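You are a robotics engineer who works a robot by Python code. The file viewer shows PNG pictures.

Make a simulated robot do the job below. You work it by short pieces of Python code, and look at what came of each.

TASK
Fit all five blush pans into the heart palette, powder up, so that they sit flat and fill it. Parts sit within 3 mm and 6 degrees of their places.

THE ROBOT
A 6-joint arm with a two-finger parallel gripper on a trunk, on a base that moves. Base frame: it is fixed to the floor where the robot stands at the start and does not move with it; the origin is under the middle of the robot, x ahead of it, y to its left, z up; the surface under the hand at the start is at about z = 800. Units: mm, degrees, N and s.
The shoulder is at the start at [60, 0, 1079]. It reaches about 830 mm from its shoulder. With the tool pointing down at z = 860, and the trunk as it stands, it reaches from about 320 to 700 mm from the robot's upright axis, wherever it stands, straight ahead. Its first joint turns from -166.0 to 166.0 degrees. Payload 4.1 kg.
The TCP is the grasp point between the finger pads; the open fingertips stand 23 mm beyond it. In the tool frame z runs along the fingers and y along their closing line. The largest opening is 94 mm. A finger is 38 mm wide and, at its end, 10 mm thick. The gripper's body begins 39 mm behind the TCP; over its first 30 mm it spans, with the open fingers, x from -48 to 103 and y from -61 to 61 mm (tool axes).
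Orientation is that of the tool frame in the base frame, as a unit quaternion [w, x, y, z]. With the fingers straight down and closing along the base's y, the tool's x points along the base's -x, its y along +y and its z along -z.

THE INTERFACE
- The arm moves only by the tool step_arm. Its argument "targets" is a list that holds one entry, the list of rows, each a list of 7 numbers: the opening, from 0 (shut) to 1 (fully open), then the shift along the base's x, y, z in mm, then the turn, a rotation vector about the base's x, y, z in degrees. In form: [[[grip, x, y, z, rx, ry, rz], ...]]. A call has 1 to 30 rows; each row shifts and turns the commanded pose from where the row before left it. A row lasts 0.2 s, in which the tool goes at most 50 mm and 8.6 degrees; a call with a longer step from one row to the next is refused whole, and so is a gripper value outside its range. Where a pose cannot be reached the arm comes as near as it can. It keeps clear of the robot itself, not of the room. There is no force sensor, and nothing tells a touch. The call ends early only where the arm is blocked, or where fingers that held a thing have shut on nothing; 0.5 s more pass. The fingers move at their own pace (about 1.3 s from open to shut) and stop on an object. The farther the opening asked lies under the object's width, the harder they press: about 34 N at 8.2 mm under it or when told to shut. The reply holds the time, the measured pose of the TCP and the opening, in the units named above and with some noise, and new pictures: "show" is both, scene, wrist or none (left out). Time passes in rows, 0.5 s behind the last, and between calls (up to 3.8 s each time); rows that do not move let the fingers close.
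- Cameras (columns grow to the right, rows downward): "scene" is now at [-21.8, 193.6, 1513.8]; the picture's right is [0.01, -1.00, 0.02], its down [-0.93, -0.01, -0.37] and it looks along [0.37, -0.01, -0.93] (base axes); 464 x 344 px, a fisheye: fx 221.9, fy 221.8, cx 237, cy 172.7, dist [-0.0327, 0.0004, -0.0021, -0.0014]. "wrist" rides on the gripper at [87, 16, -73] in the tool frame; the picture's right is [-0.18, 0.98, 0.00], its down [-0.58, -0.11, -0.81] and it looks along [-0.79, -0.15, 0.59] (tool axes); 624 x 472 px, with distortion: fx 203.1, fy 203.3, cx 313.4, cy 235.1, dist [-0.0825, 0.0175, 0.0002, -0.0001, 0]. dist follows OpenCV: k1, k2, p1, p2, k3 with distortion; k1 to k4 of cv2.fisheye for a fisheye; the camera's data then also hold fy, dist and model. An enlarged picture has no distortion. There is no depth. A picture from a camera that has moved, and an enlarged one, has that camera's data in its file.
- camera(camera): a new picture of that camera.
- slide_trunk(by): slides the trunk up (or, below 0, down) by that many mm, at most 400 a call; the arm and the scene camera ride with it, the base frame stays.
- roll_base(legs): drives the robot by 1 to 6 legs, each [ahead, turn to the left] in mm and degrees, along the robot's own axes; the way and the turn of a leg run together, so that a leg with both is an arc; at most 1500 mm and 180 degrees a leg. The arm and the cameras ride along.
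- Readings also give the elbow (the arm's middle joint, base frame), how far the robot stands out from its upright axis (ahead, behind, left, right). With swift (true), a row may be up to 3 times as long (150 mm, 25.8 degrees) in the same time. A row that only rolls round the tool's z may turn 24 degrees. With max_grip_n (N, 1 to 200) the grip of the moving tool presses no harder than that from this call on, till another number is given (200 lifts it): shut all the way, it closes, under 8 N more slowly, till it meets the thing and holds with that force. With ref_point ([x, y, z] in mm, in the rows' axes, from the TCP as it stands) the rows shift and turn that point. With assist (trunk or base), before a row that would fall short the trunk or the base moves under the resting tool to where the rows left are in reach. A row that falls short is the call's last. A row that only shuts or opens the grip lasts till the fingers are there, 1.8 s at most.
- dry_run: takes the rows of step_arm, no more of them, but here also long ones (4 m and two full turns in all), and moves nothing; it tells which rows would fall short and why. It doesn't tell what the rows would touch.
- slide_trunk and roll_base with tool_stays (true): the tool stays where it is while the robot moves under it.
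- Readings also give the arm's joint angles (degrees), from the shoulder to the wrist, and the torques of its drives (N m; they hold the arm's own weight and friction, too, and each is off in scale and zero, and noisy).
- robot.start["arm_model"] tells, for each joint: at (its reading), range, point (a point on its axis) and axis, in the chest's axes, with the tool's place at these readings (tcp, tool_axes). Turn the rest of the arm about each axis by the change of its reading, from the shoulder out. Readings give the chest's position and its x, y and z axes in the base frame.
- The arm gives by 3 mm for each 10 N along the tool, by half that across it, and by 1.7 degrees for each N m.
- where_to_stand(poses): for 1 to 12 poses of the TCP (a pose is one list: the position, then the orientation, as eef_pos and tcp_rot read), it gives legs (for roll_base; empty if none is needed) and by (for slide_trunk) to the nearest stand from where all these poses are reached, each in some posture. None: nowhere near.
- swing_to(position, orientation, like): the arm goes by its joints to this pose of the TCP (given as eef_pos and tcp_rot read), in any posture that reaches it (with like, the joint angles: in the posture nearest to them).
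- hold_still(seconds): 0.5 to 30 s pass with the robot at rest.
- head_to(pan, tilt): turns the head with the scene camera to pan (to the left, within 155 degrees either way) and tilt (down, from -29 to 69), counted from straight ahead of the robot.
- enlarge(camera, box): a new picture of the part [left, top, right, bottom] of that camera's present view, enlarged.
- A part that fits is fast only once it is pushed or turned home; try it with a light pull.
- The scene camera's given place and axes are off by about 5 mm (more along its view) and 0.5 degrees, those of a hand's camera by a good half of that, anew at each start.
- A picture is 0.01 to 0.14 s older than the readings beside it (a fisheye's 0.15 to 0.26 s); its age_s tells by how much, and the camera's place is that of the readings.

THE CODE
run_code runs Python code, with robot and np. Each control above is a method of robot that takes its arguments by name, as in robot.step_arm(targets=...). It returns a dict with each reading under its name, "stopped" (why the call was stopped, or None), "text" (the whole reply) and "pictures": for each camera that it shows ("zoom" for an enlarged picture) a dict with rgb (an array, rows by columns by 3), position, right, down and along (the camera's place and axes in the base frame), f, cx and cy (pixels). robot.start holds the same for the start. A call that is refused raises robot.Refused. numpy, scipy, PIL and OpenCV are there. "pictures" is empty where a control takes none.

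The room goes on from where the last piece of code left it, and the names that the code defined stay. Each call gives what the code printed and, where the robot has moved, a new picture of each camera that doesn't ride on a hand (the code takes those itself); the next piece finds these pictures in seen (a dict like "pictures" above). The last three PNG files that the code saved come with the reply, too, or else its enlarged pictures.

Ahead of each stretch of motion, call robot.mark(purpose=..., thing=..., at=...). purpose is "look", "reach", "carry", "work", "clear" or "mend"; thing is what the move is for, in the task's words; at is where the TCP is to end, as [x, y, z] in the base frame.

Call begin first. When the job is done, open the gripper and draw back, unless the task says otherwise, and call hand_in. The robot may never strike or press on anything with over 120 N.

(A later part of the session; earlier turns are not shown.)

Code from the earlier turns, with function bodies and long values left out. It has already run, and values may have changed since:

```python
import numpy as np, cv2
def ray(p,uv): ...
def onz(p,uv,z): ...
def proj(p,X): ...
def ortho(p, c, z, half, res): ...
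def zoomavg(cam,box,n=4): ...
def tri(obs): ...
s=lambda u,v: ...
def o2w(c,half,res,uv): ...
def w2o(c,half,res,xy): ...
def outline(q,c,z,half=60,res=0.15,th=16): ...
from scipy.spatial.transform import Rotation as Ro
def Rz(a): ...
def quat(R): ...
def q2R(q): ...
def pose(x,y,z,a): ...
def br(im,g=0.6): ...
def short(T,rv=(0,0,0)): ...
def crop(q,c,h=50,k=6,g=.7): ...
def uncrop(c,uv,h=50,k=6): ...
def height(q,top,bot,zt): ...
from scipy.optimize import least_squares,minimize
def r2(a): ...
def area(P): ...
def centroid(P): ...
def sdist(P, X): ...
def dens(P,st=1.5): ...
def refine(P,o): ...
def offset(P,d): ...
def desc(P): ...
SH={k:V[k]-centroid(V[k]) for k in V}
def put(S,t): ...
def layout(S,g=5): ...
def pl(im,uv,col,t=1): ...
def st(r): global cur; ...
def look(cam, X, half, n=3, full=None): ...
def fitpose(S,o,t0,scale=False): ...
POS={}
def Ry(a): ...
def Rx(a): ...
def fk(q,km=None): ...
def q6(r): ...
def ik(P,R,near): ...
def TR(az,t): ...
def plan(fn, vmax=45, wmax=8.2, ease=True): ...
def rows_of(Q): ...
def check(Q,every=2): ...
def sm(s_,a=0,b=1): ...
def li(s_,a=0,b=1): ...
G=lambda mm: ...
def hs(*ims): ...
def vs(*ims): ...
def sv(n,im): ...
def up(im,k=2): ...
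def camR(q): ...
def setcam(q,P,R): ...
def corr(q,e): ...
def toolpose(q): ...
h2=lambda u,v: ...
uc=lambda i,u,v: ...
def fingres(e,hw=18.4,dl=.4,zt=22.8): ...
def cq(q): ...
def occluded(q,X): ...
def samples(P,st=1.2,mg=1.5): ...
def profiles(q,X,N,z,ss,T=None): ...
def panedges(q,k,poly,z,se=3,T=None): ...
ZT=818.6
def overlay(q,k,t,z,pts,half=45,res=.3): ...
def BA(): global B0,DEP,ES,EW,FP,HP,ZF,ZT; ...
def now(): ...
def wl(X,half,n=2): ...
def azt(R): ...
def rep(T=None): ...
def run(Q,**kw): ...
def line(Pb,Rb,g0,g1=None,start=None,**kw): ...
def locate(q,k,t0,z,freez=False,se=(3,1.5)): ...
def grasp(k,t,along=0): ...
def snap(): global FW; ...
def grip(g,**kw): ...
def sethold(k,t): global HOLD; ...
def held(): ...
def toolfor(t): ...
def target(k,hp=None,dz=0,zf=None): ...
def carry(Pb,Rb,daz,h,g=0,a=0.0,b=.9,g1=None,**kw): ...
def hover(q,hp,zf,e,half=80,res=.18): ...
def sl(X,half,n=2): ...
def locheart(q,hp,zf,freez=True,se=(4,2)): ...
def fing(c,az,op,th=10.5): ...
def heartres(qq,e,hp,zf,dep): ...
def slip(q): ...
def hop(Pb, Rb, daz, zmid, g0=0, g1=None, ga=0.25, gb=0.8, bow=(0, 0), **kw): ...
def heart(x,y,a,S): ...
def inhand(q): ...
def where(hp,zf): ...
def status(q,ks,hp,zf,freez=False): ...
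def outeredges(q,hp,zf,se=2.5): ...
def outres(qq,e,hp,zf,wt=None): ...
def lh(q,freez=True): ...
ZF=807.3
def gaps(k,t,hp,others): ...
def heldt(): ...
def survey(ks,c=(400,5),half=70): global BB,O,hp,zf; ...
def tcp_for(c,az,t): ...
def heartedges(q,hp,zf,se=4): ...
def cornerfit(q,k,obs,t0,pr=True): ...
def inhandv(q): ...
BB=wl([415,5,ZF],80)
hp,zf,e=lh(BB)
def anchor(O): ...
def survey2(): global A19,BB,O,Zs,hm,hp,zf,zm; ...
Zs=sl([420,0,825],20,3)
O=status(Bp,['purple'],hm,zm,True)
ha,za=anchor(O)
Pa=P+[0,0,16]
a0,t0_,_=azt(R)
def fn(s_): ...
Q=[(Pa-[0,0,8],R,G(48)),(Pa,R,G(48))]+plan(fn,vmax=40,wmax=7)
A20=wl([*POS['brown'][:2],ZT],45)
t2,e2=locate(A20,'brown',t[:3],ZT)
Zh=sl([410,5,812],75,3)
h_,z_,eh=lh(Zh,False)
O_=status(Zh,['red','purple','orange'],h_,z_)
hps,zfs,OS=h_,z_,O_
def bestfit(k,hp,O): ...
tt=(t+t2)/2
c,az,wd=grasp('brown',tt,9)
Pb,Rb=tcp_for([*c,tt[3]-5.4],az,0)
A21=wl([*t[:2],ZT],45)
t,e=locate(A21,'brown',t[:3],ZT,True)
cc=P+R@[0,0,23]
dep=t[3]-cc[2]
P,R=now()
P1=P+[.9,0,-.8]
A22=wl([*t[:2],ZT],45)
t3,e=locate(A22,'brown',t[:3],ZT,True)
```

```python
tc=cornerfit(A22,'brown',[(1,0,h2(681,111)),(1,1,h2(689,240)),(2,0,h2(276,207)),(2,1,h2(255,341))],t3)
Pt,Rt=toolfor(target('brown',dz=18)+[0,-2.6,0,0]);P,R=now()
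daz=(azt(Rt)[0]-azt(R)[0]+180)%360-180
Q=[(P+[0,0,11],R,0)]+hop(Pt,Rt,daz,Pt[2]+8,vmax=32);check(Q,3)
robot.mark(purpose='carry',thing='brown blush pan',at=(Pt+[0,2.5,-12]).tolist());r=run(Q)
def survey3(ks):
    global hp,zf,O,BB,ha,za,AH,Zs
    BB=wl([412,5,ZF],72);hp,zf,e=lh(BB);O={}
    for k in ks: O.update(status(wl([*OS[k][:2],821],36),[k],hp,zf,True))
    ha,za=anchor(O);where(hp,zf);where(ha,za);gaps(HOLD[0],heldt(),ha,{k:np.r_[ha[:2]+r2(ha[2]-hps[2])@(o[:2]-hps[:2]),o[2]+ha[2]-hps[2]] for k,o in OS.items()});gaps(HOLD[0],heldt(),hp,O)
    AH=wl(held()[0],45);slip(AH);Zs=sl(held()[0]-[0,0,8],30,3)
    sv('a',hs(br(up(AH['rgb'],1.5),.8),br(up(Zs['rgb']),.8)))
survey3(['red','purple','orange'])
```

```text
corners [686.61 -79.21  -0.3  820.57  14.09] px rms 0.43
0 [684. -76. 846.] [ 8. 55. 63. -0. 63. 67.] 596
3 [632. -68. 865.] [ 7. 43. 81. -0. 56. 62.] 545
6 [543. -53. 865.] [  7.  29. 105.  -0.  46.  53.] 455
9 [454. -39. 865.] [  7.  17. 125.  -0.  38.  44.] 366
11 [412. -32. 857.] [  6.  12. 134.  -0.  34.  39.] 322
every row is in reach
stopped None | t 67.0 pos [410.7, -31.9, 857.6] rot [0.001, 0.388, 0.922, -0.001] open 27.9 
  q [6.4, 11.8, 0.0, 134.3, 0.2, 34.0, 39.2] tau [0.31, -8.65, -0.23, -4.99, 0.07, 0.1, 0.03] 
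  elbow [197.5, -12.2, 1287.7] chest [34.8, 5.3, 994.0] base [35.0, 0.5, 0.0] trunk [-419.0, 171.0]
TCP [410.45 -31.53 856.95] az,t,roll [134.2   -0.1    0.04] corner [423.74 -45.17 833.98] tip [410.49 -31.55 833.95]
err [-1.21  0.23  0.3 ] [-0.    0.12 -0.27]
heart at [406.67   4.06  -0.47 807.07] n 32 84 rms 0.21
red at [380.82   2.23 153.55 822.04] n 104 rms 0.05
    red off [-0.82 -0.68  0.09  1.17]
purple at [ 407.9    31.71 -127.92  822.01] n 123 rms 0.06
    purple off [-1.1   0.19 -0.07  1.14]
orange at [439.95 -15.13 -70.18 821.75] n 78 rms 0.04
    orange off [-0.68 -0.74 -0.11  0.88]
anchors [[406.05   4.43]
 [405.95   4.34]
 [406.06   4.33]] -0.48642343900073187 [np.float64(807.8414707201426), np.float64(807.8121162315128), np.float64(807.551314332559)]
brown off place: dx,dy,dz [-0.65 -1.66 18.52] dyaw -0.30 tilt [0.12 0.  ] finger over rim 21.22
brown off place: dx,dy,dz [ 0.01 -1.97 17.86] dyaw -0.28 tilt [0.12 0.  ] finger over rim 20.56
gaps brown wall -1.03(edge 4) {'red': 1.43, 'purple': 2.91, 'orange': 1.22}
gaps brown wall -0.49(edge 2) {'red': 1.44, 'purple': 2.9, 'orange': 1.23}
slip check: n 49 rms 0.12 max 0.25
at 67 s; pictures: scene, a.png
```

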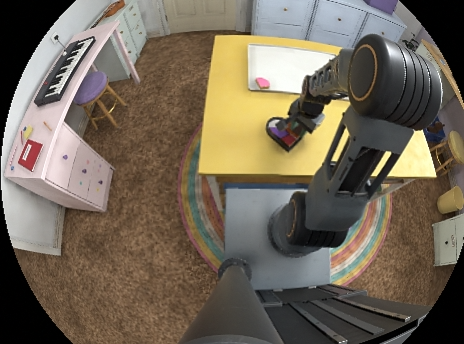

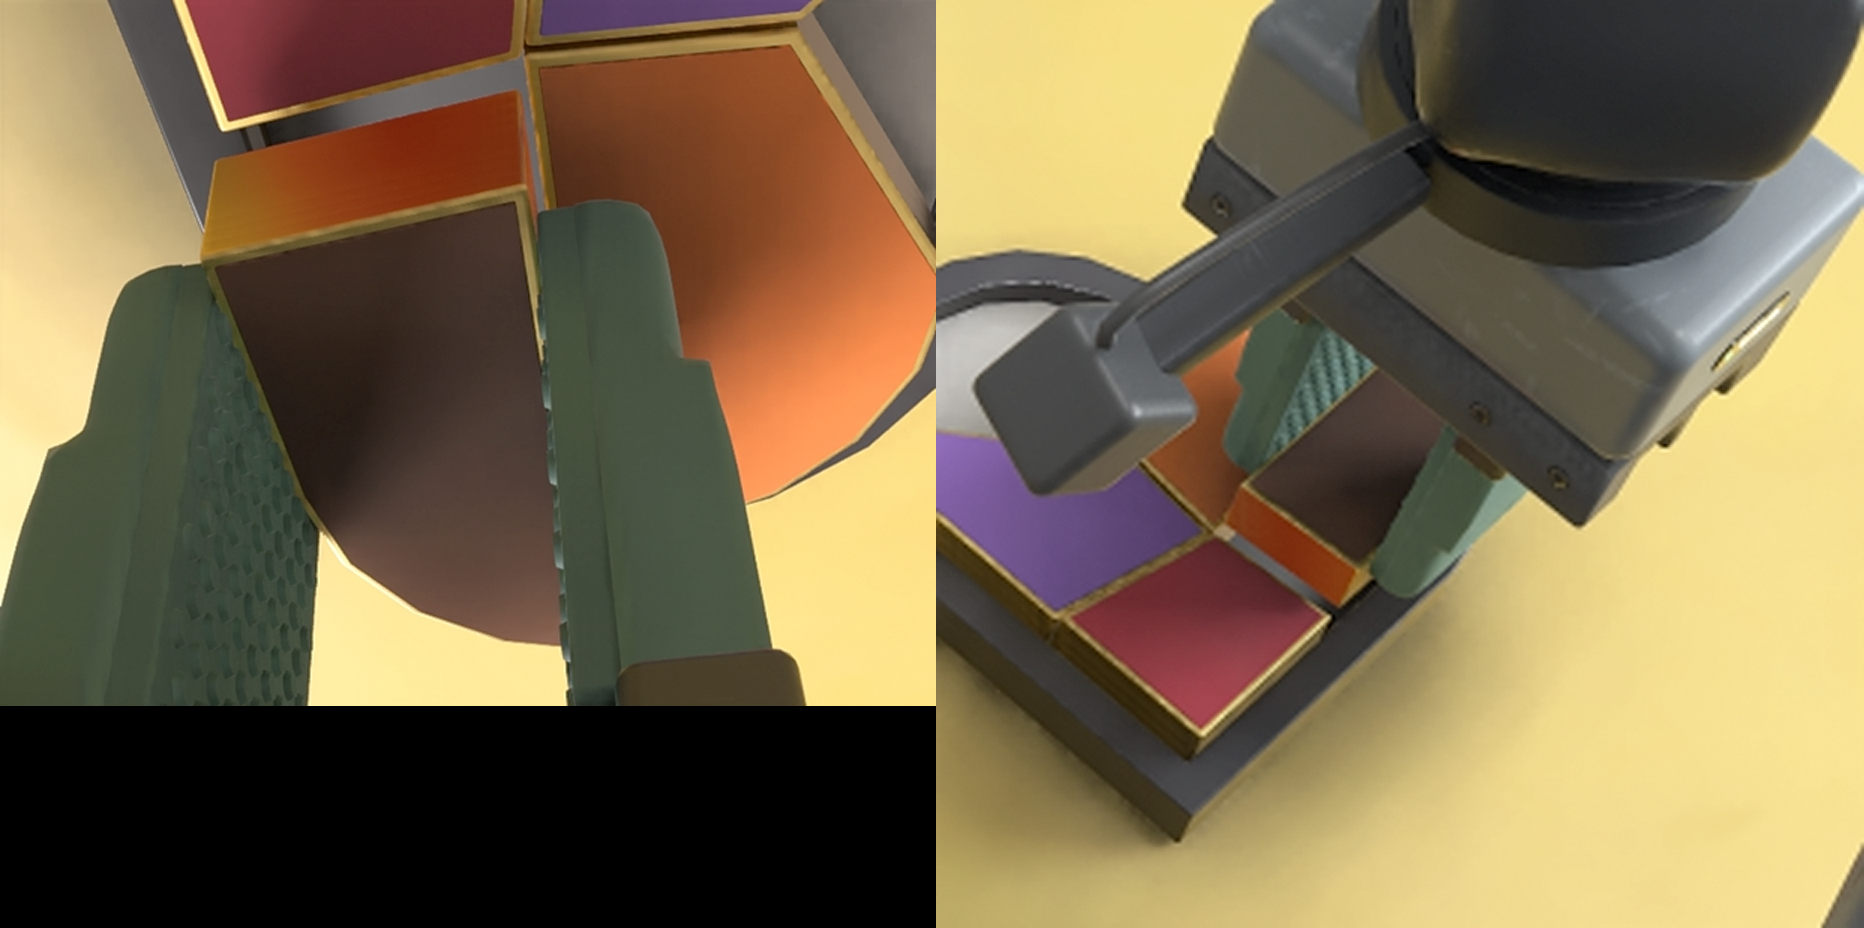

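```python
def gaps(k,t,hp,others):
    X=dens(offset(put(SH[k],t),1.),.7);d,i=sdist(heart(*hp),X)
    print('gaps',k,'wall',{int(j):round(float(-d[i==j].max()),1) for j in set(i) if d[i==j].max()>-3},{m:round(float(sdist(offset(put(SH[m],o),1.),X)[0].min()),2) for m,o in others.items()})
P1,Rt=toolfor(target('brown',ha,15.5,za)+[0,-2.5,0,0]);P2=toolfor(target('brown',ha,8.2,za)+[0,-2.5,0,0])[0];P3=toolfor(target('brown',ha,7.4,za)+[0,.2,0,0])[0]
Q=[(P1,Rt,0)]+line(P2,Rt,0,start=(P1,Rt),vmax=3.3)+[((P2+P3)/2,Rt,0),(P3,Rt,0)];run(Q)
survey3(['red','purple','orange'])
print('tip over orange',(now()[0]+now()[1]@[0,0,23])[2]-O['orange'][3])
```

```text
stopped None | t 68.7 pos [411.4, -30.0, 846.5] rot [0.001, 0.384, 0.923, -0.001] open 27.9 
  q [6.1, 13.7, 0.0, 134.5, 0.1, 31.8, 39.1] tau [-0.16, -9.06, -0.08, -4.53, 0.2, -0.07, 0.1] 
  elbow [206.1, -10.3, 1286.6] chest [34.8, 5.2, 994.0] base [35.0, 0.5, 0.0] trunk [-419.0, 171.0]
TCP [411.58 -30.69 846.74] az,t,roll [134.82  -0.19  -0.22] corner [424.97 -44.29 823.81] tip [411.57 -30.81 823.75]
err [ 1.2  -1.31  0.26] [-0.24  0.24  0.33]
heart at [407.22   3.47  -0.18 808.01] n 31 80 rms 0.21
red at [381.25   1.93 153.72 823.29] n 104 rms 0.04
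    red off [-0.95 -0.26 -0.03  1.48]
purple at [ 408.37   31.28 -127.69  823.05] n 123 rms 0.04
    purple off [-1.04  0.34 -0.13  1.25]
orange at [440.86 -15.06 -69.97 822.64] n 70 rms 0.06
    orange off [-0.41 -0.25 -0.19  0.83]
anchors [[406.47   4.22]
 [406.52   3.91]
 [406.9    4.29]] -0.28438833917317724 [np.float64(809.0851683546917), np.float64(808.8531790986659), np.float64(808.4374933377514)]
brown off place: dx,dy,dz [-0.25 -0.31  7.39] dyaw 0.02 tilt [0.24 0.24] finger over rim 9.98
brown off place: dx,dy,dz [ 0.4  -0.96  6.6 ] dyaw 0.13 tilt [0.24 0.24] finger over rim 9.20
gaps brown wall {0: 0.7, 1: 0.5, 2: 0.4, 3: 0.3, 4: -0.3} {'red': 0.66, 'purple': 1.54, 'orange': -0.18}
gaps brown wall {0: 0.7, 1: 0.7, 2: 0.8, 3: 0.9, 4: 0.5} {'red': 0.84, 'purple': 1.41, 'orange': 0.11}
slip check: n 49 rms 0.12 max 0.25
tip over orange 1.1077192285877118
at 69 s; pictures: scene, a.png
```

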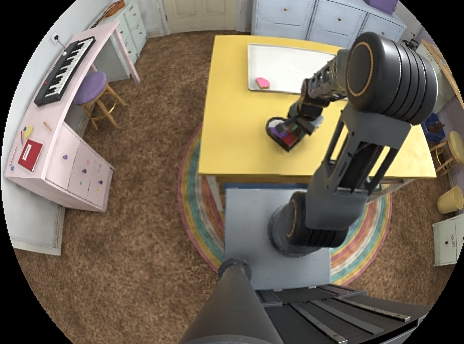

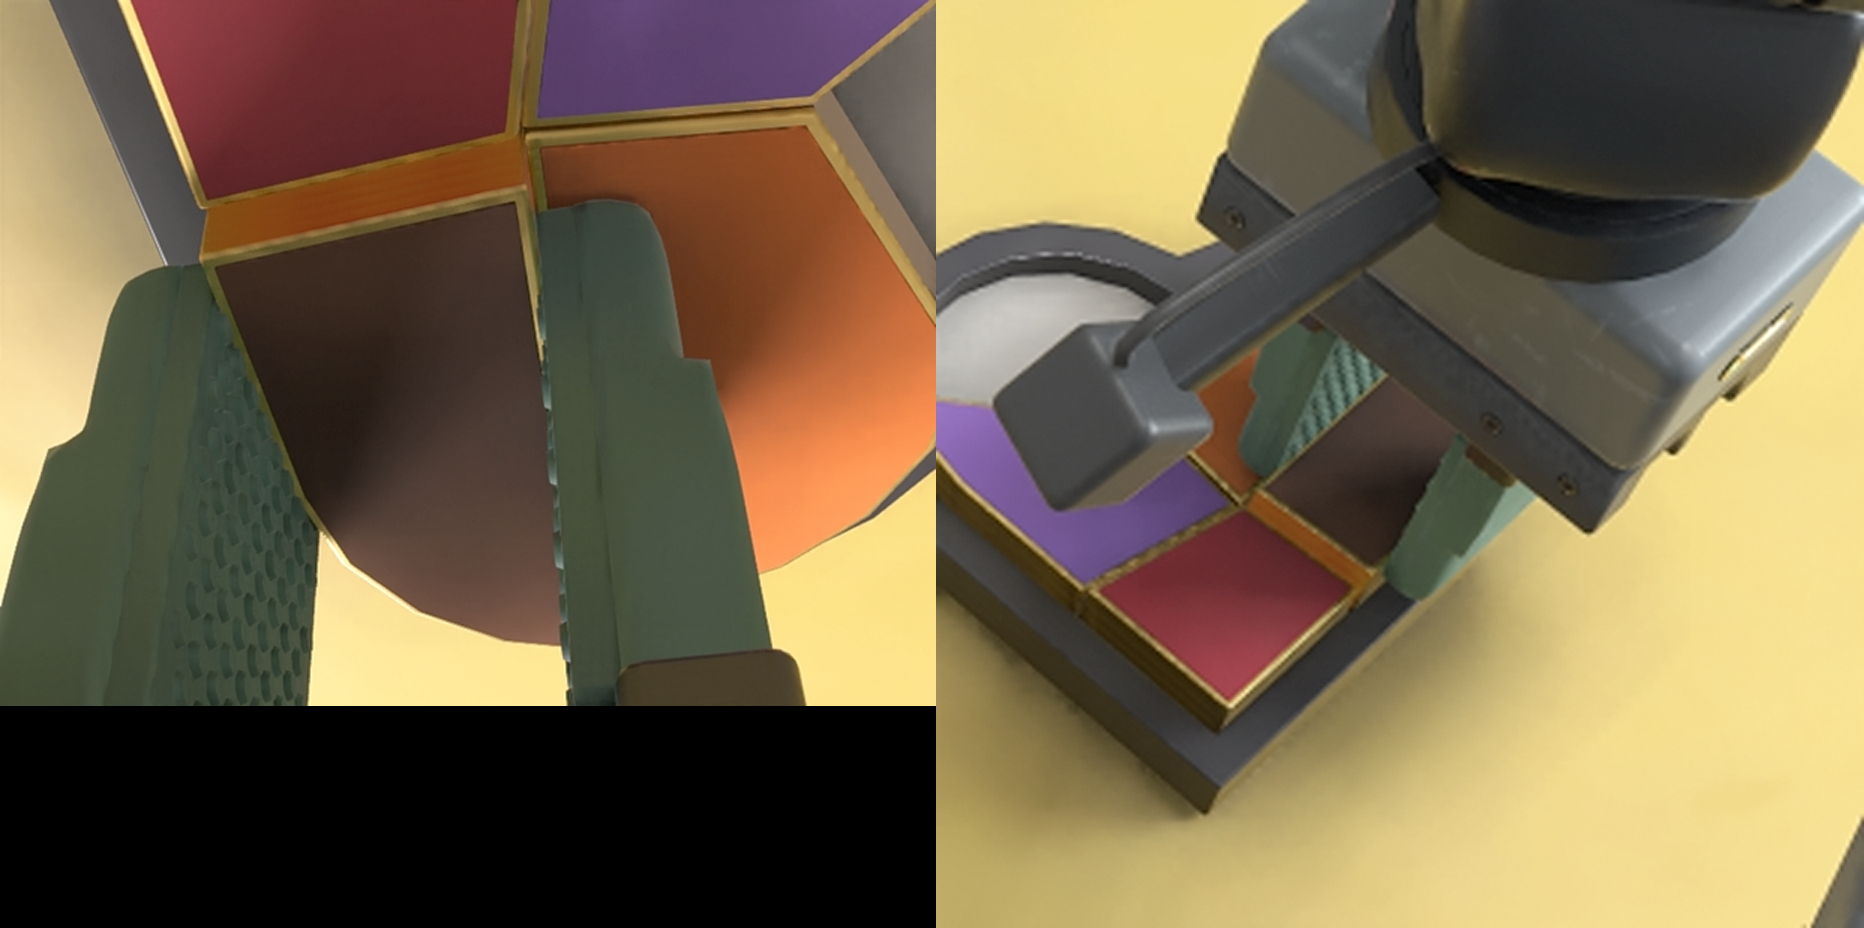

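```python
P,R=now();run([(P+[-.5,1.25,-.3],R,0)])
survey3(['red','purple','orange'])
print('tip over orange',(now()[0]+now()[1]@[0,0,23])[2]-O['orange'][3])
```

```text
stopped None | t 69.2 pos [411.1, -29.3, 845.7] rot [0.002, 0.385, 0.923, -0.001] open 27.9 
  q [5.9, 13.6, 0.0, 134.6, -0.1, 31.7, 39.5] tau [-0.59, -8.31, -0.3, -4.7, 0.36, 0.24, 0.06] 
  elbow [205.8, -11.5, 1281.6] chest [34.8, 5.0, 994.0] base [35.1, 0.5, 0.0] trunk [-419.0, 171.0]
TCP [410.3  -29.71 847.67] az,t,roll [134.6   -0.3   -0.02] corner [423.72 -43.33 824.77] tip [410.38 -29.8  824.67]
err [-0.79 -0.26  1.22] [ 0.06 -0.23 -0.21]
heart at [406.57   3.62  -0.46 809.1 ] n 32 79 rms 0.21
red at [379.96   2.81 153.5  824.24] n 104 rms 0.04
    red off [-1.58  0.34  0.03  1.34]
purple at [ 407.66   31.54 -127.82  824.22] n 123 rms 0.05
    purple off [-1.23  0.45  0.02  1.32]
orange at [439.9  -14.39 -70.24 823.81] n 70 rms 0.06
    orange off [-0.62  0.44 -0.18  0.91]
anchors [[405.19   5.01]
 [405.71   4.16]
 [406.02   5.08]] -0.49263411463826 [np.float64(810.0372346058705), np.float64(810.0184782087439), np.float64(809.6080601472164)]
brown off place: dx,dy,dz [-0.65  0.57  7.24] dyaw 0.09 tilt [0.01 0.18] finger over rim 9.86
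brown off place: dx,dy,dz [ 0.3  -0.55  6.45] dyaw 0.12 tilt [0.01 0.18] finger over rim 9.07
gaps brown wall {0: 0.9, 1: 0.8, 2: 0.8, 3: 0.7, 4: 0.1} {'red': 0.32, 'purple': 1.14, 'orange': -0.39}
gaps brown wall {0: 1.0, 1: 1.2, 2: 1.6, 3: 1.8, 4: 1.5} {'red': 0.82, 'purple': 0.61, 'orange': 0.07}
slip check: n 49 rms 0.12 max 0.30
tip over orange 0.862173980911848
at 69 s; pictures: scene, a.png
```

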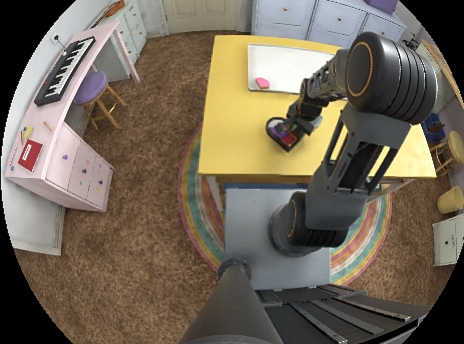

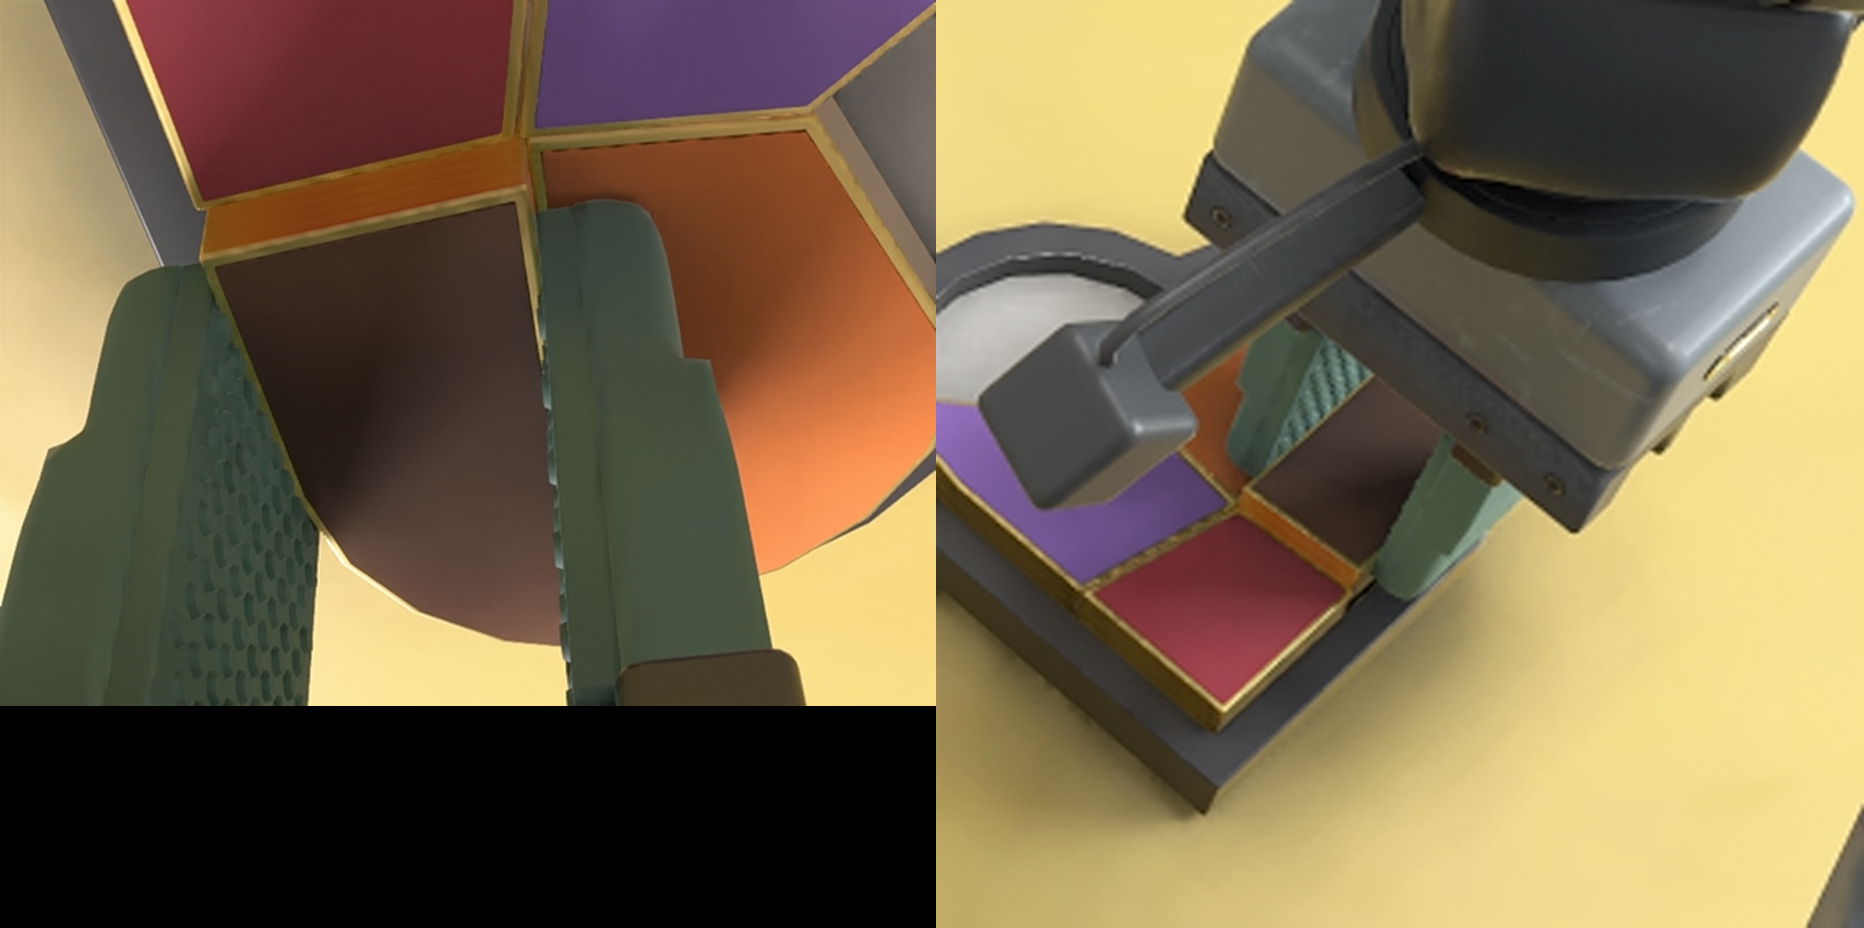

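```python
P,R=now();robot.mark(purpose='clear',thing='brown blush pan',at=(P+[0,0,25]).tolist())
grip(G(35))
AH=wl(held()[0],45);Zs=sl(held()[0]-[0,0,8],30,3);BB=wl([412,5,ZF],72);hp,zf,e=lh(BB)
for k in ['red','purple','orange','brown']: status(wl([*target(k,hp)[:2],821],38),[k],hp,zf,True)
sv('a',hs(br(up(AH['rgb'],1.5),.8),br(up(Zs['rgb']),.8)))
```

```text
stopped None | t 70.2 pos [409.5, -27.0, 846.9] rot [0.003, 0.385, 0.923, -0.001] open 34.9 
  q [5.8, 13.6, 0.0, 134.7, 0.0, 31.6, 39.5] tau [0.83, -9.43, 0.13, -4.09, 0.02, 0.09, -0.03] 
  elbow [205.8, -11.5, 1281.6] chest [34.7, 5.4, 994.0] base [35.0, 0.5, 0.1] trunk [-419.0, 171.0]
TCP [410.   -27.97 845.87] az,t,roll [134.7   -0.43  -0.06] corner [423.47 -41.61 823.02] tip [410.1  -28.11 822.88]
heart at [406.3    3.96  -0.37 807.17] n 31 78 rms 0.20
red at [379.64   3.2  153.55 822.31] n 104 rms 0.04
    red off [-1.63  0.43 -0.    1.34]
purple at [ 407.54   32.11 -127.68  822.2 ] n 123 rms 0.05
    purple off [-1.04  0.68  0.08  1.23]
orange at [440.17 -13.5  -69.93 821.95] n 67 rms 0.08
    orange off [-0.11  0.93  0.04  0.97]
brown at [415.14 -32.88  28.86 821.68] n 128 rms 0.06
    brown off [-0.41  0.4  -0.35  0.71]
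at 70 s; pictures: scene, a.png
```

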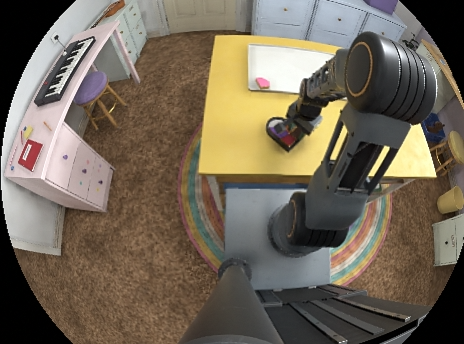

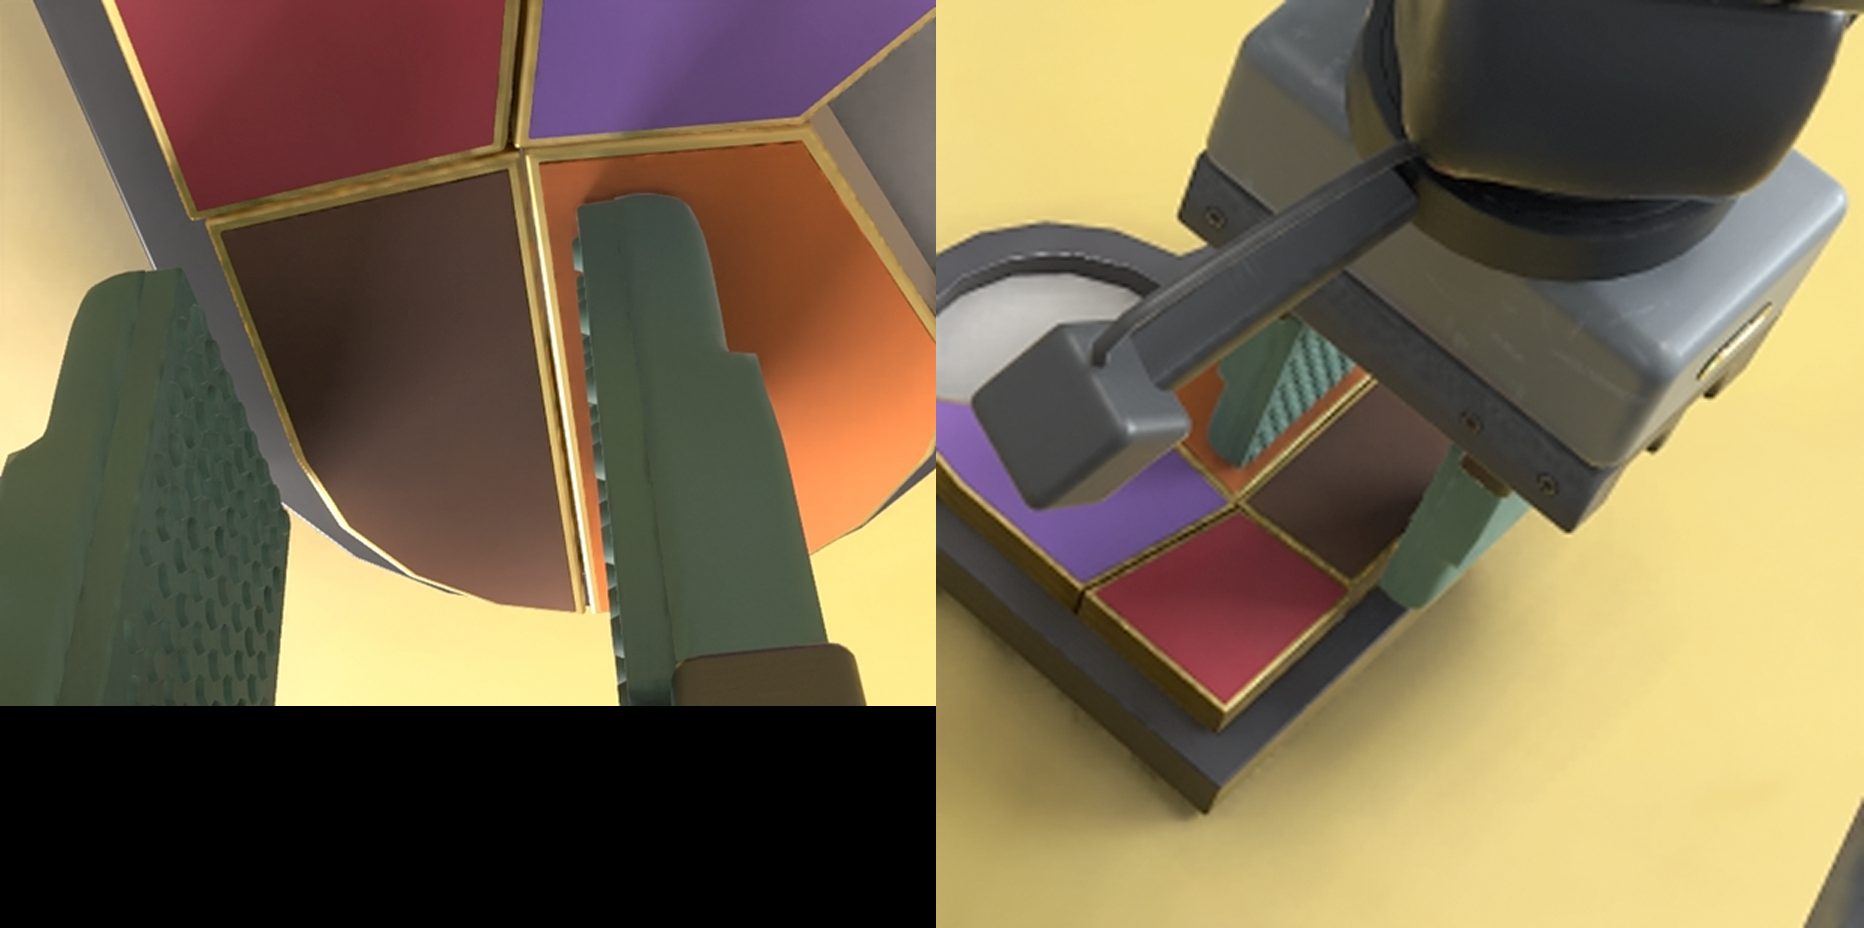

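```python
c,az,wd=grasp('pink',POS['pink'],-4);Pb,Rb=tcp_for([*c,829],az,0)
P,R=now();daz=(az-azt(R)[0]+180)%360-180
Q=[(P+[0,0,9],R,G(35))]+hop(Pb,Rb,daz,868,G(35),G(56),vmax=40);check(Q,3)
robot.mark(purpose='reach',thing='pink blush pan',at=(Pb-[0,0,16]).tolist());run(Q)
A23=wl([*POS['pink'][:2],ZT],50);t,e=locate(A23,'pink',POS['pink'],ZT,True,se=(5,3,1.5));t2,e2=locate(A23,'pink',t[:3],ZT)
Zh=sl([410,5,812],75,3);h_,z_,eh=lh(Zh,False)
sv('a',hs(A23['rgb'],overlay(A23,'pink',t,t[3],e,45,.15),up(Zh['rgb'],1.4)))
```

```text
0 [410. -28. 855.] [  5.  12. 135.  -1.  33.  40.] 320
3 [467.  -3. 868.] [  1.  18. 123.  -0.  39.  29.] 377
6 [549.  32. 868.] [ -4.  29. 104.  -0.  46.  10.] 459
9 [630.  68. 866.] [ -7.  43.  81.   0.  56. -10.] 543
10 [640.  72. 852.] [ -7.  46.  78.   0.  56. -12.] 552
every row is in reach
stopped None | t 73.1 pos [641.1, 71.7, 851.4] rot [-0.003, -0.167, 0.986, -0.003] open 57.2 
  q [-7.1, 46.3, 0.0, 77.2, -0.1, 57.0, -12.1] tau [-0.3, -17.41, 0.17, -6.44, -0.02, 0.16, -0.01] 
  elbow [348.5, 29.5, 1179.2] chest [34.8, 5.3, 994.0] base [35.0, 0.5, 0.0] trunk [-419.0, 171.0]
TCP [640.16  71.97 853.38] az,t,roll [-160.65    0.52   -0.25] corner [657.92  78.1  830.21] tip [639.99  71.81 830.38]
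err [0.18 0.02 1.38] [-0.41  0.41  0.14]
pink at [637.51  74.    -0.07 819.49] n 120 rms 0.06
pink at [638.54  74.18   0.03 818.06] n 120 rms 0.13
heart at [407.29   4.48  -0.63 807.3 ] n 32 55 rms 0.43
at 73 s; pictures: scene, a.png
```

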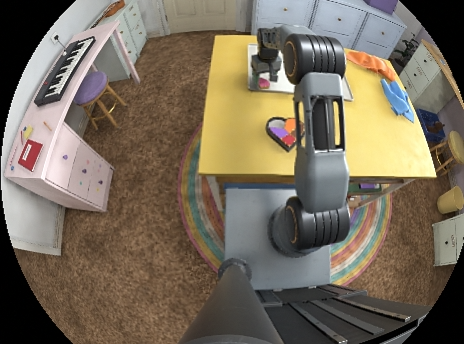

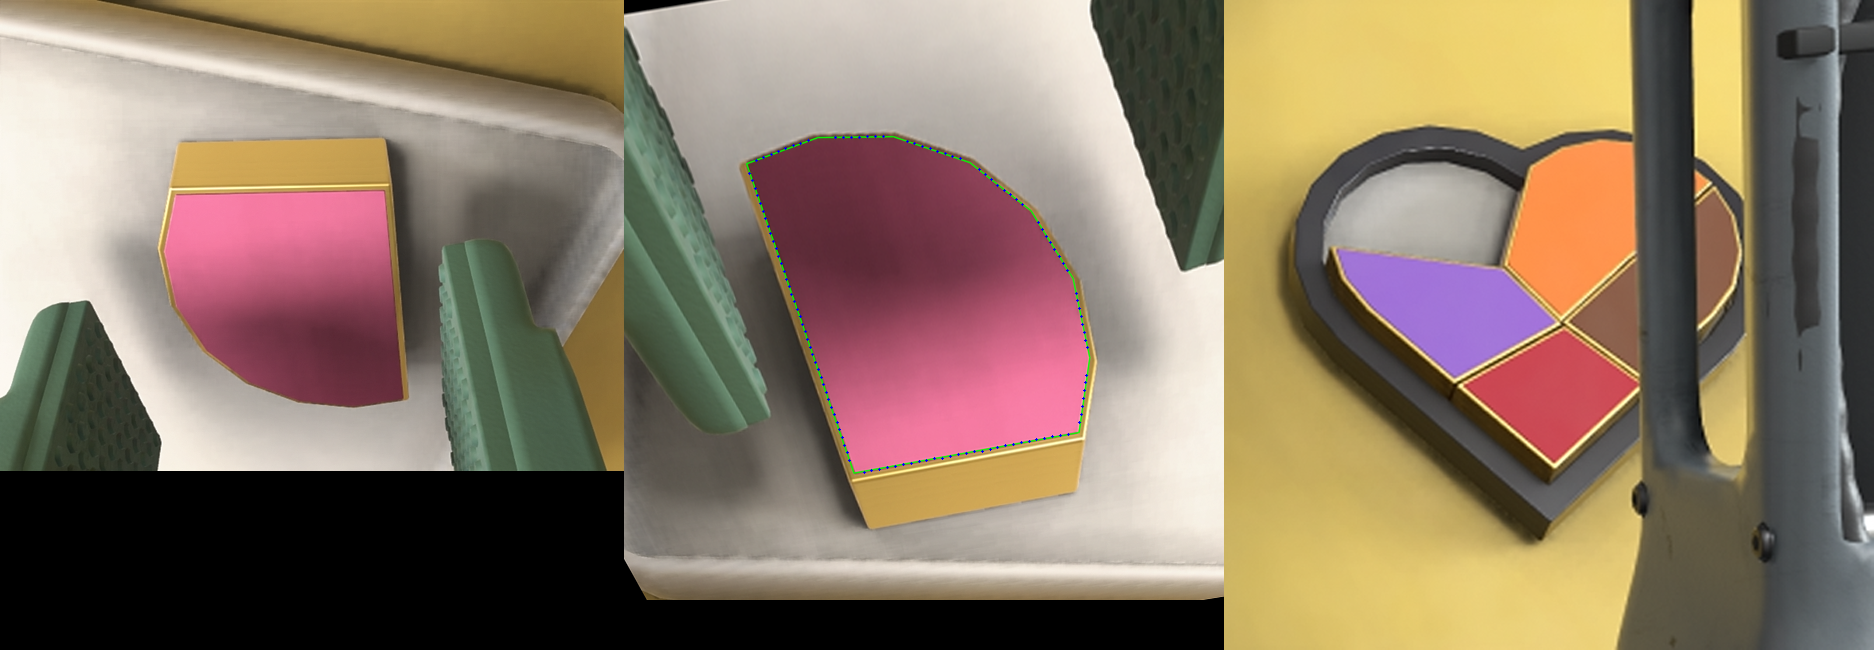

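```python
O_=status(Zh,['red','purple','orange'],h_,z_);hps,zfs,OS=h_,z_,O_;OFFP=bestfit('pink',hps,OS)
c,az,wd=grasp('pink',t,-3);Pb,Rb=tcp_for([*c,t[3]-5.9],az,0)
run(line(Pb,Rb,G(56),G(52),vmax=8))
A24=wl([*t[:2],ZT],45);t,e=locate(A24,'pink',t[:3],ZT,True);print(grasp('pink',t,-3))
P,R=now();cc=P+R@[0,0,23];dep=t[3]-cc[2];print('depth',dep)
if 5<dep<6.7 and np.linalg.norm(cc[:2]-grasp('pink',t,-3)[0])<2.5:
    grip(0)
    A25=wl([*t[:2],ZT],45);t3,e=locate(A25,'pink',t[:3],ZT,True);sethold('pink',t3);print(HOLD[1])
    sv('a',hs(up(A25['rgb'],1.5),overlay(A25,'pink',t3,t3[3],e,45,.15)))
else: sv('a',A24['rgb'])
```

```text
red at [381.52   3.05 153.5  821.1 ] n 104 rms 0.04
    red off [-0.74 -0.36  0.21 -0.  ]
purple at [ 409.47   32.13 -127.73  821.1 ] n 123 rms 0.07
    purple off [-0.23  0.19  0.28 -0.  ]
orange at [441.91 -13.56 -70.37 821.1 ] n 99 rms 0.15
    orange off [ 0.71  0.5  -0.14 -0.  ]
best off [0.23 0.57 0.82]
gaps pink wall {9: 2.8, 10: 0.8, 11: 0.9, 12: 0.9, 13: 0.9, 14: 0.9, 15: 0.7, 16: 0.6, 17: 0.5} {'red': 26.04, 'purple': 0.58, 'orange': 0.32}
stopped None | t 74.4 pos [639.6, 71.0, 834.4] rot [0.001, -0.166, 0.986, 0.002] open 50.9 
  q [-6.9, 47.1, 0.0, 79.0, 0.7, 53.8, -12.5] tau [-0.07, -17.66, 0.23, -6.51, 0.02, 0.15, 0.06] 
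  elbow [346.4, 29.9, 1176.5] chest [34.8, 5.3, 994.0] base [35.1, 0.5, 0.0] trunk [-419.0, 171.0]
TCP [638.61  70.24 835.22] az,t,roll [-161.1    -0.18    0.22] corner [656.63  76.5  812.28] tip [638.65  70.35 812.22]
err [ 1.66 -1.58 -1.37] [ 0.27 -0.1  -0.24]
pink at [638.86  73.23  -0.24 818.66] n 120 rms 0.09
(array([638.29,  71.05]), np.float64(-161.0251054192228), np.float64(42.22685130037089))
depth 6.436398733051988
stopped None | t 75.7 pos [637.0, 71.6, 834.8] rot [0.002, -0.165, 0.986, 0.001] open 40.9 
  q [-7.0, 47.0, 0.0, 79.3, 0.4, 53.5, -12.2] tau [0.54, -18.83, 0.22, -6.77, 0.09, 0.15, -0.02] 
  elbow [349.5, 28.2, 1173.5] chest [34.8, 5.3, 994.0] base [35.0, 0.5, 0.0] trunk [-419.0, 171.0]
TCP [638.77  71.25 835.07] az,t,roll [-160.99   -0.18    0.01] corner [656.8   77.47 812.13] tip [638.84  71.28 812.07]
pink at [639.29  73.29  -0.33 819.58] n 76 rms 0.08
[-1.1   1.76 15.49]
at 76 s; pictures: scene, a.png
```

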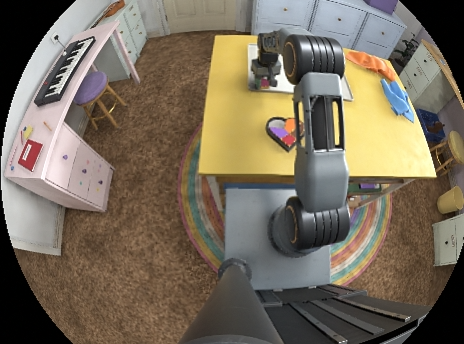

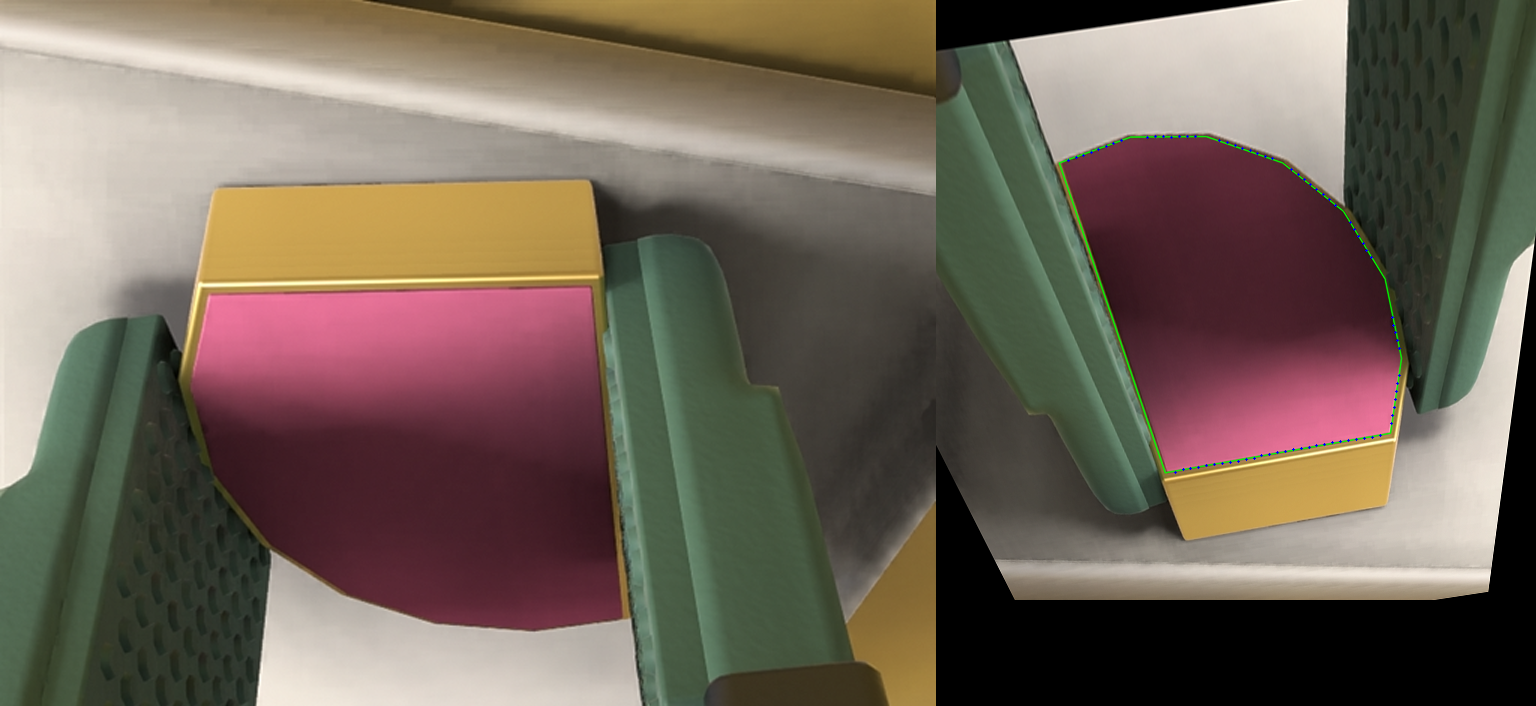

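```python
t3,e=locate(A25,'pink',t3[:3],818.8);sethold('pink',t3);print(HOLD[1])
Pt,Rt=toolfor(target('pink',dz=18)+[1.3,1.8,.4,0]);P,R=now()
daz=(azt(Rt)[0]-azt(R)[0]+180)%360-180
Pa=P+[0,0,21];rv=Ro.from_matrix(Rt@R.T).as_rotvec()
def fn(s_):
    X=Pa+(Pt-Pa)*s_;X[2]+=7*(1-abs(2*s_-1)**3);return X,Ro.from_rotvec(rv*s_).as_matrix()@R,0
Q=[(P+[0,0,10],R,0),(Pa,R,0)]+plan(fn,vmax=30,wmax=7.5);check(Q,3)
robot.mark(purpose='carry',thing='pink blush pan',at=(Pt+[-1.3,-1.8,-11]).tolist());r=run(Q)
survey3(['red','purple','orange'])
```

```text
pink at [640.09  73.09  -1.16 818.8 ] n 72 rms 0.15
[-1.79  1.3  16.28]
0 [639.  71. 845.] [ -7.  46.  79.   0.  55. -12.] 550
3 [606.  65. 861.] [ -7.  39.  89.   0.  52. -23.] 518
6 [543.  53. 863.] [ -6.  29. 105.   0.  45. -45.] 455
9 [480.  40. 860.] [ -5.  21. 120.   0.  39. -67.] 391
11 [448.  34. 855.] [ -5.  17. 127.   0.  36. -79.] 358
every row is in reach
stopped None | t 78.6 pos [444.9, 33.9, 854.2] rot [-0.001, -0.667, 0.745, 0.002] open 40.9 
  q [-4.7, 17.1, 0.0, 127.1, 0.6, 36.3, -79.3] tau [-0.22, -10.76, -0.07, -5.27, -0.1, 0.14, 0.07] 
  elbow [225.5, 9.9, 1274.5] chest [34.8, 5.3, 994.0] base [35.0, 0.5, 0.0] trunk [-419.0, 171.0]
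TCP [445.55  33.32 853.82] az,t,roll [-96.44  -0.01   0.33] corner [447.55  52.21 830.82] tip [445.42  33.33 830.82]
err [-2.37 -0.58 -1.55] [-0.13  0.35 -0.01]
heart at [406.77   4.32  -0.46 807.25] n 0 51 rms 0.17
red at [380.49   2.92 153.57 822.81] n 104 rms 0.04
    red off [-1.25 -0.25  0.11  1.76]
purple at [ 408.09   32.26 -127.5   822.1 ] n 70 rms 0.05
    purple off [-1.    0.48  0.35  1.05]
orange at [440.72 -13.   -69.73 821.77] n 136 rms 0.06
    orange off [-0.01  1.12  0.33  0.72]
anchors [[406.25   4.5 ]
 [406.07   4.61]
 [406.     4.86]] -0.31444818889067755 [np.float64(808.6114571669748), np.float64(807.9004110397418), np.float64(807.5703678155143)]
pink off place: dx,dy,dz [-0.61  1.64 16.5 ] dyaw 0.35 tilt [0.35 0.13] finger over rim 17.82
pink off place: dx,dy,dz [ 0.12  1.21 15.72] dyaw 0.20 tilt [0.35 0.13] finger over rim 17.05
gaps pink wall {10: 1.4, 11: 1.3, 12: 1.0, 13: 0.7, 14: 0.5, 15: 0.0, 16: -0.2, 17: -0.3} {'red': 26.24, 'purple': 0.56, 'orange': 1.06}
gaps pink wall {10: 2.2, 11: 2.1, 12: 1.7, 13: 1.2, 14: 0.7, 15: 0.0, 16: -0.5, 17: -0.8} {'red': 26.25, 'purple': 0.61, 'orange': 0.85}
slip check: n 71 rms 0.18 max 0.50
at 79 s; pictures: scene, a.png
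```

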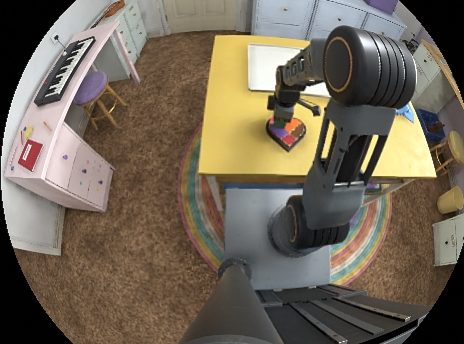

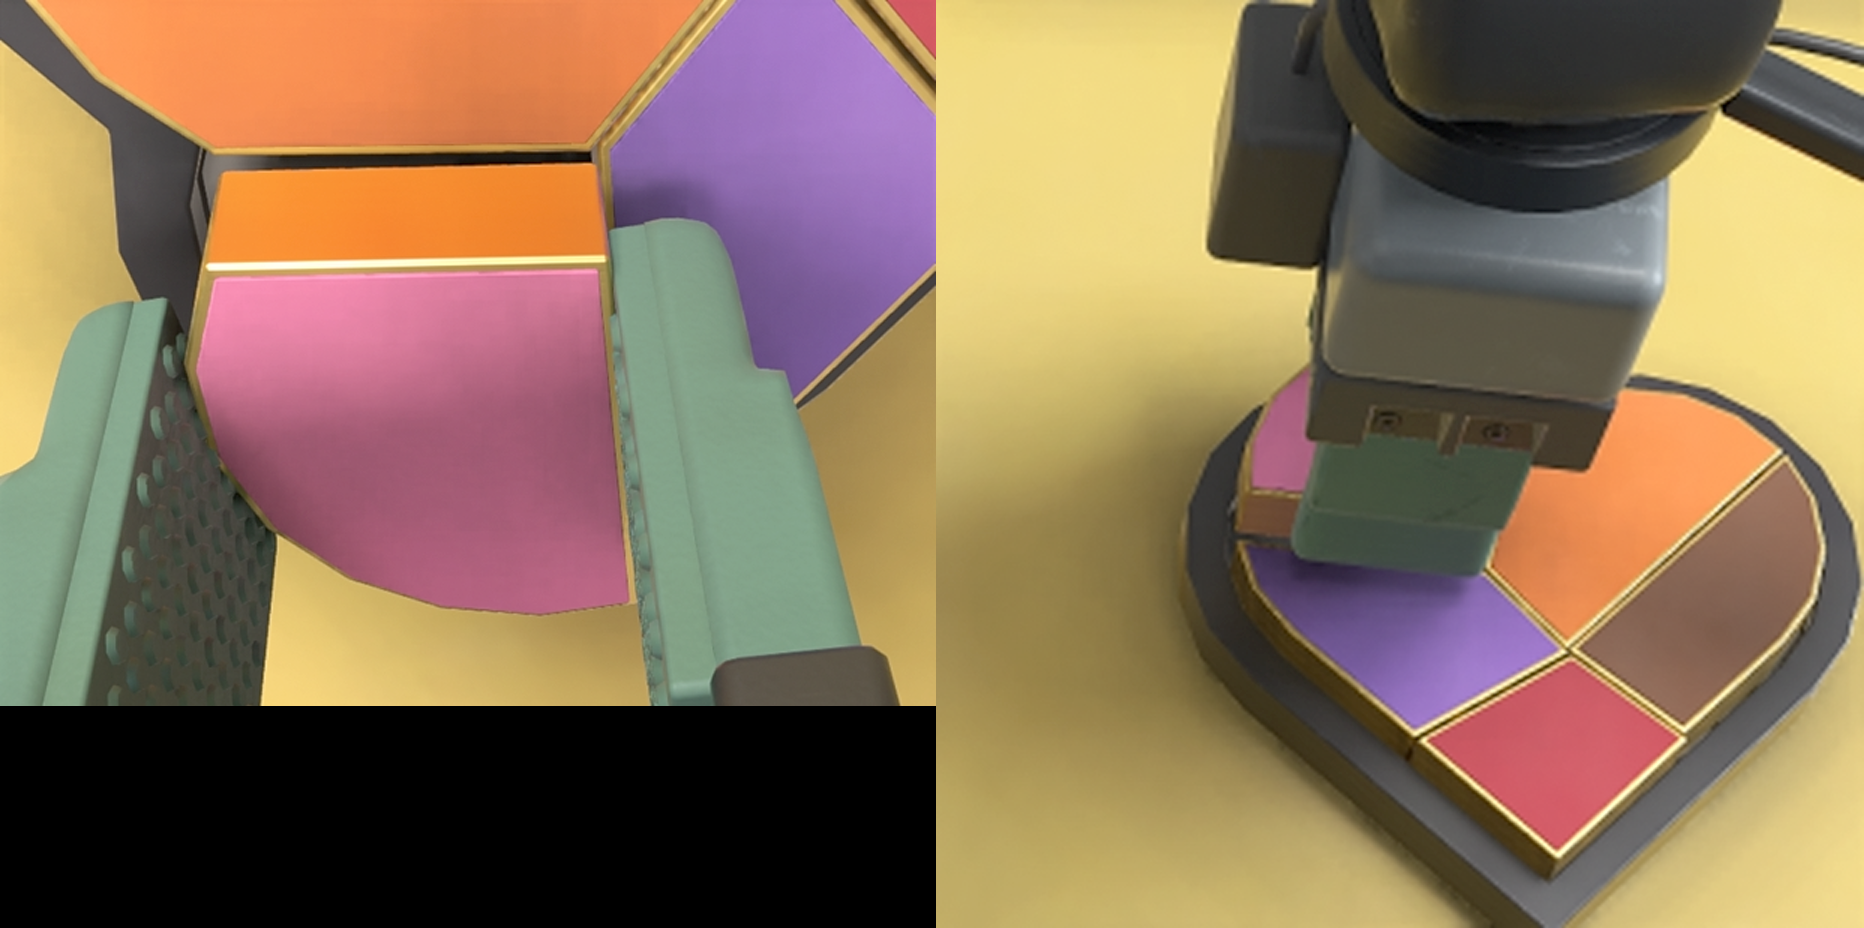

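```python
AH['open']=43.5
th,e=locate(AH,'pink',heldt()[:3],heldt()[3],True)
X,M=held();P,R=now();HOLD=('pink',R.T@(th[[0,1,3]]-P),R.T@Rz(th[2]-heldt()[2])@M);print(HOLD[1]);where(ha,za);gaps('pink',heldt(),ha,O)
dep=23-HOLD[1][2];dzf=dep+.4+1.5;print(dep,dzf)
P1,Rt=toolfor(target('pink',ha,15.5,za)+[1.2,1.8,.5,0]);P2=toolfor(target('pink',ha,dzf+.6,za)+[1.2,1.8,.5,0])[0];P3=toolfor(target('pink',ha,dzf,za)+[-.3,-.3,.5,0])[0]
Q=[(P1,Rt,0)]+line(P2,Rt,0,start=(P1,Rt),vmax=3.3)+[((P2+P3)/2,Rt,0),(P3,Rt,0)];run(Q)
survey3(['red','purple','orange'])
print('tip over purple',(now()[0]+now()[1]@[0,25,23])[2]-O['purple'][3])
```

```text
pink at [444.06  34.78  63.85 838.07] n 120 rms 0.10
[-1.29  1.55 15.76]
pink off place: dx,dy,dz [-0.18  0.74 16.24] dyaw 0.66 tilt [0.34 0.14] finger over rim 17.05
gaps pink wall {10: 1.3, 11: 1.3, 12: 1.3, 13: 1.2, 14: 1.0, 15: 0.7, 16: 0.4, 17: 0.2} {'red': 25.78, 'purple': 0.21, 'orange': 0.38}
7.236100094990158 9.136100094990159
stopped None | t 79.9 pos [445.7, 31.4, 848.5] rot [0.002, -0.666, 0.746, -0.001] open 40.9 
  q [-4.6, 17.9, 0.0, 127.3, 0.5, 34.8, -79.3] tau [0.82, -11.22, 0.05, -4.72, 0.1, 0.09, 0.01] 
  elbow [226.6, 10.4, 1274.9] chest [34.7, 5.2, 994.0] base [35.0, 0.5, 0.0] trunk [-419.0, 171.0]
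TCP [445.55  31.07 849.24] az,t,roll [-96.55   0.01  -0.17] corner [447.79  49.94 826.24] tip [445.62  31.06 826.24]
err [ 0.22 -1.16  2.52] [-0.21 -0.15  0.05]
heart at [405.64   3.01  -0.52 808.49] n 0 49 rms 0.16
red at [379.41   1.6  153.48 824.06] n 104 rms 0.04
    red off [-1.2  -0.29  0.08  1.78]
purple at [ 407.     31.   -127.57  823.25] n 67 rms 0.03
    purple off [-0.99  0.53  0.34  0.96]
orange at [439.53 -14.82 -69.38 823.07] n 136 rms 0.04
    orange off [-0.04  0.65  0.74  0.78]
anchors [[405.17   3.21]
 [405.01   3.34]
 [404.8    3.  ]] -0.2493421388112986 [np.float64(809.8644896195373), np.float64(809.0468088596969), np.float64(808.8651424921585)]
pink off place: dx,dy,dz [ 0.32  0.26 11.19] dyaw 0.75 tilt [-0.15  0.21] finger over rim 12.08
pink off place: dx,dy,dz [ 1.11 -0.09 10.41] dyaw 0.48 tilt [-0.15  0.21] finger over rim 11.31
gaps pink wall {9: 1.8, 10: -0.2, 11: -0.1, 12: 0.1, 13: 0.4, 14: 0.7, 15: 0.9, 16: 1.1} {'red': 26.4, 'purple': 1.7, 'orange': 0.01}
gaps pink wall {9: 1.9, 10: 0.6, 11: 0.7, 12: 0.8, 13: 0.9, 14: 1.0, 15: 1.0, 16: 0.9, 17: 0.8} {'red': 26.32, 'purple': 1.57, 'orange': 0.31}
slip check: n 73 rms 0.14 max 0.30
tip over purple 2.9191283687162013
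at 80 s; pictures: scene, a.png
```

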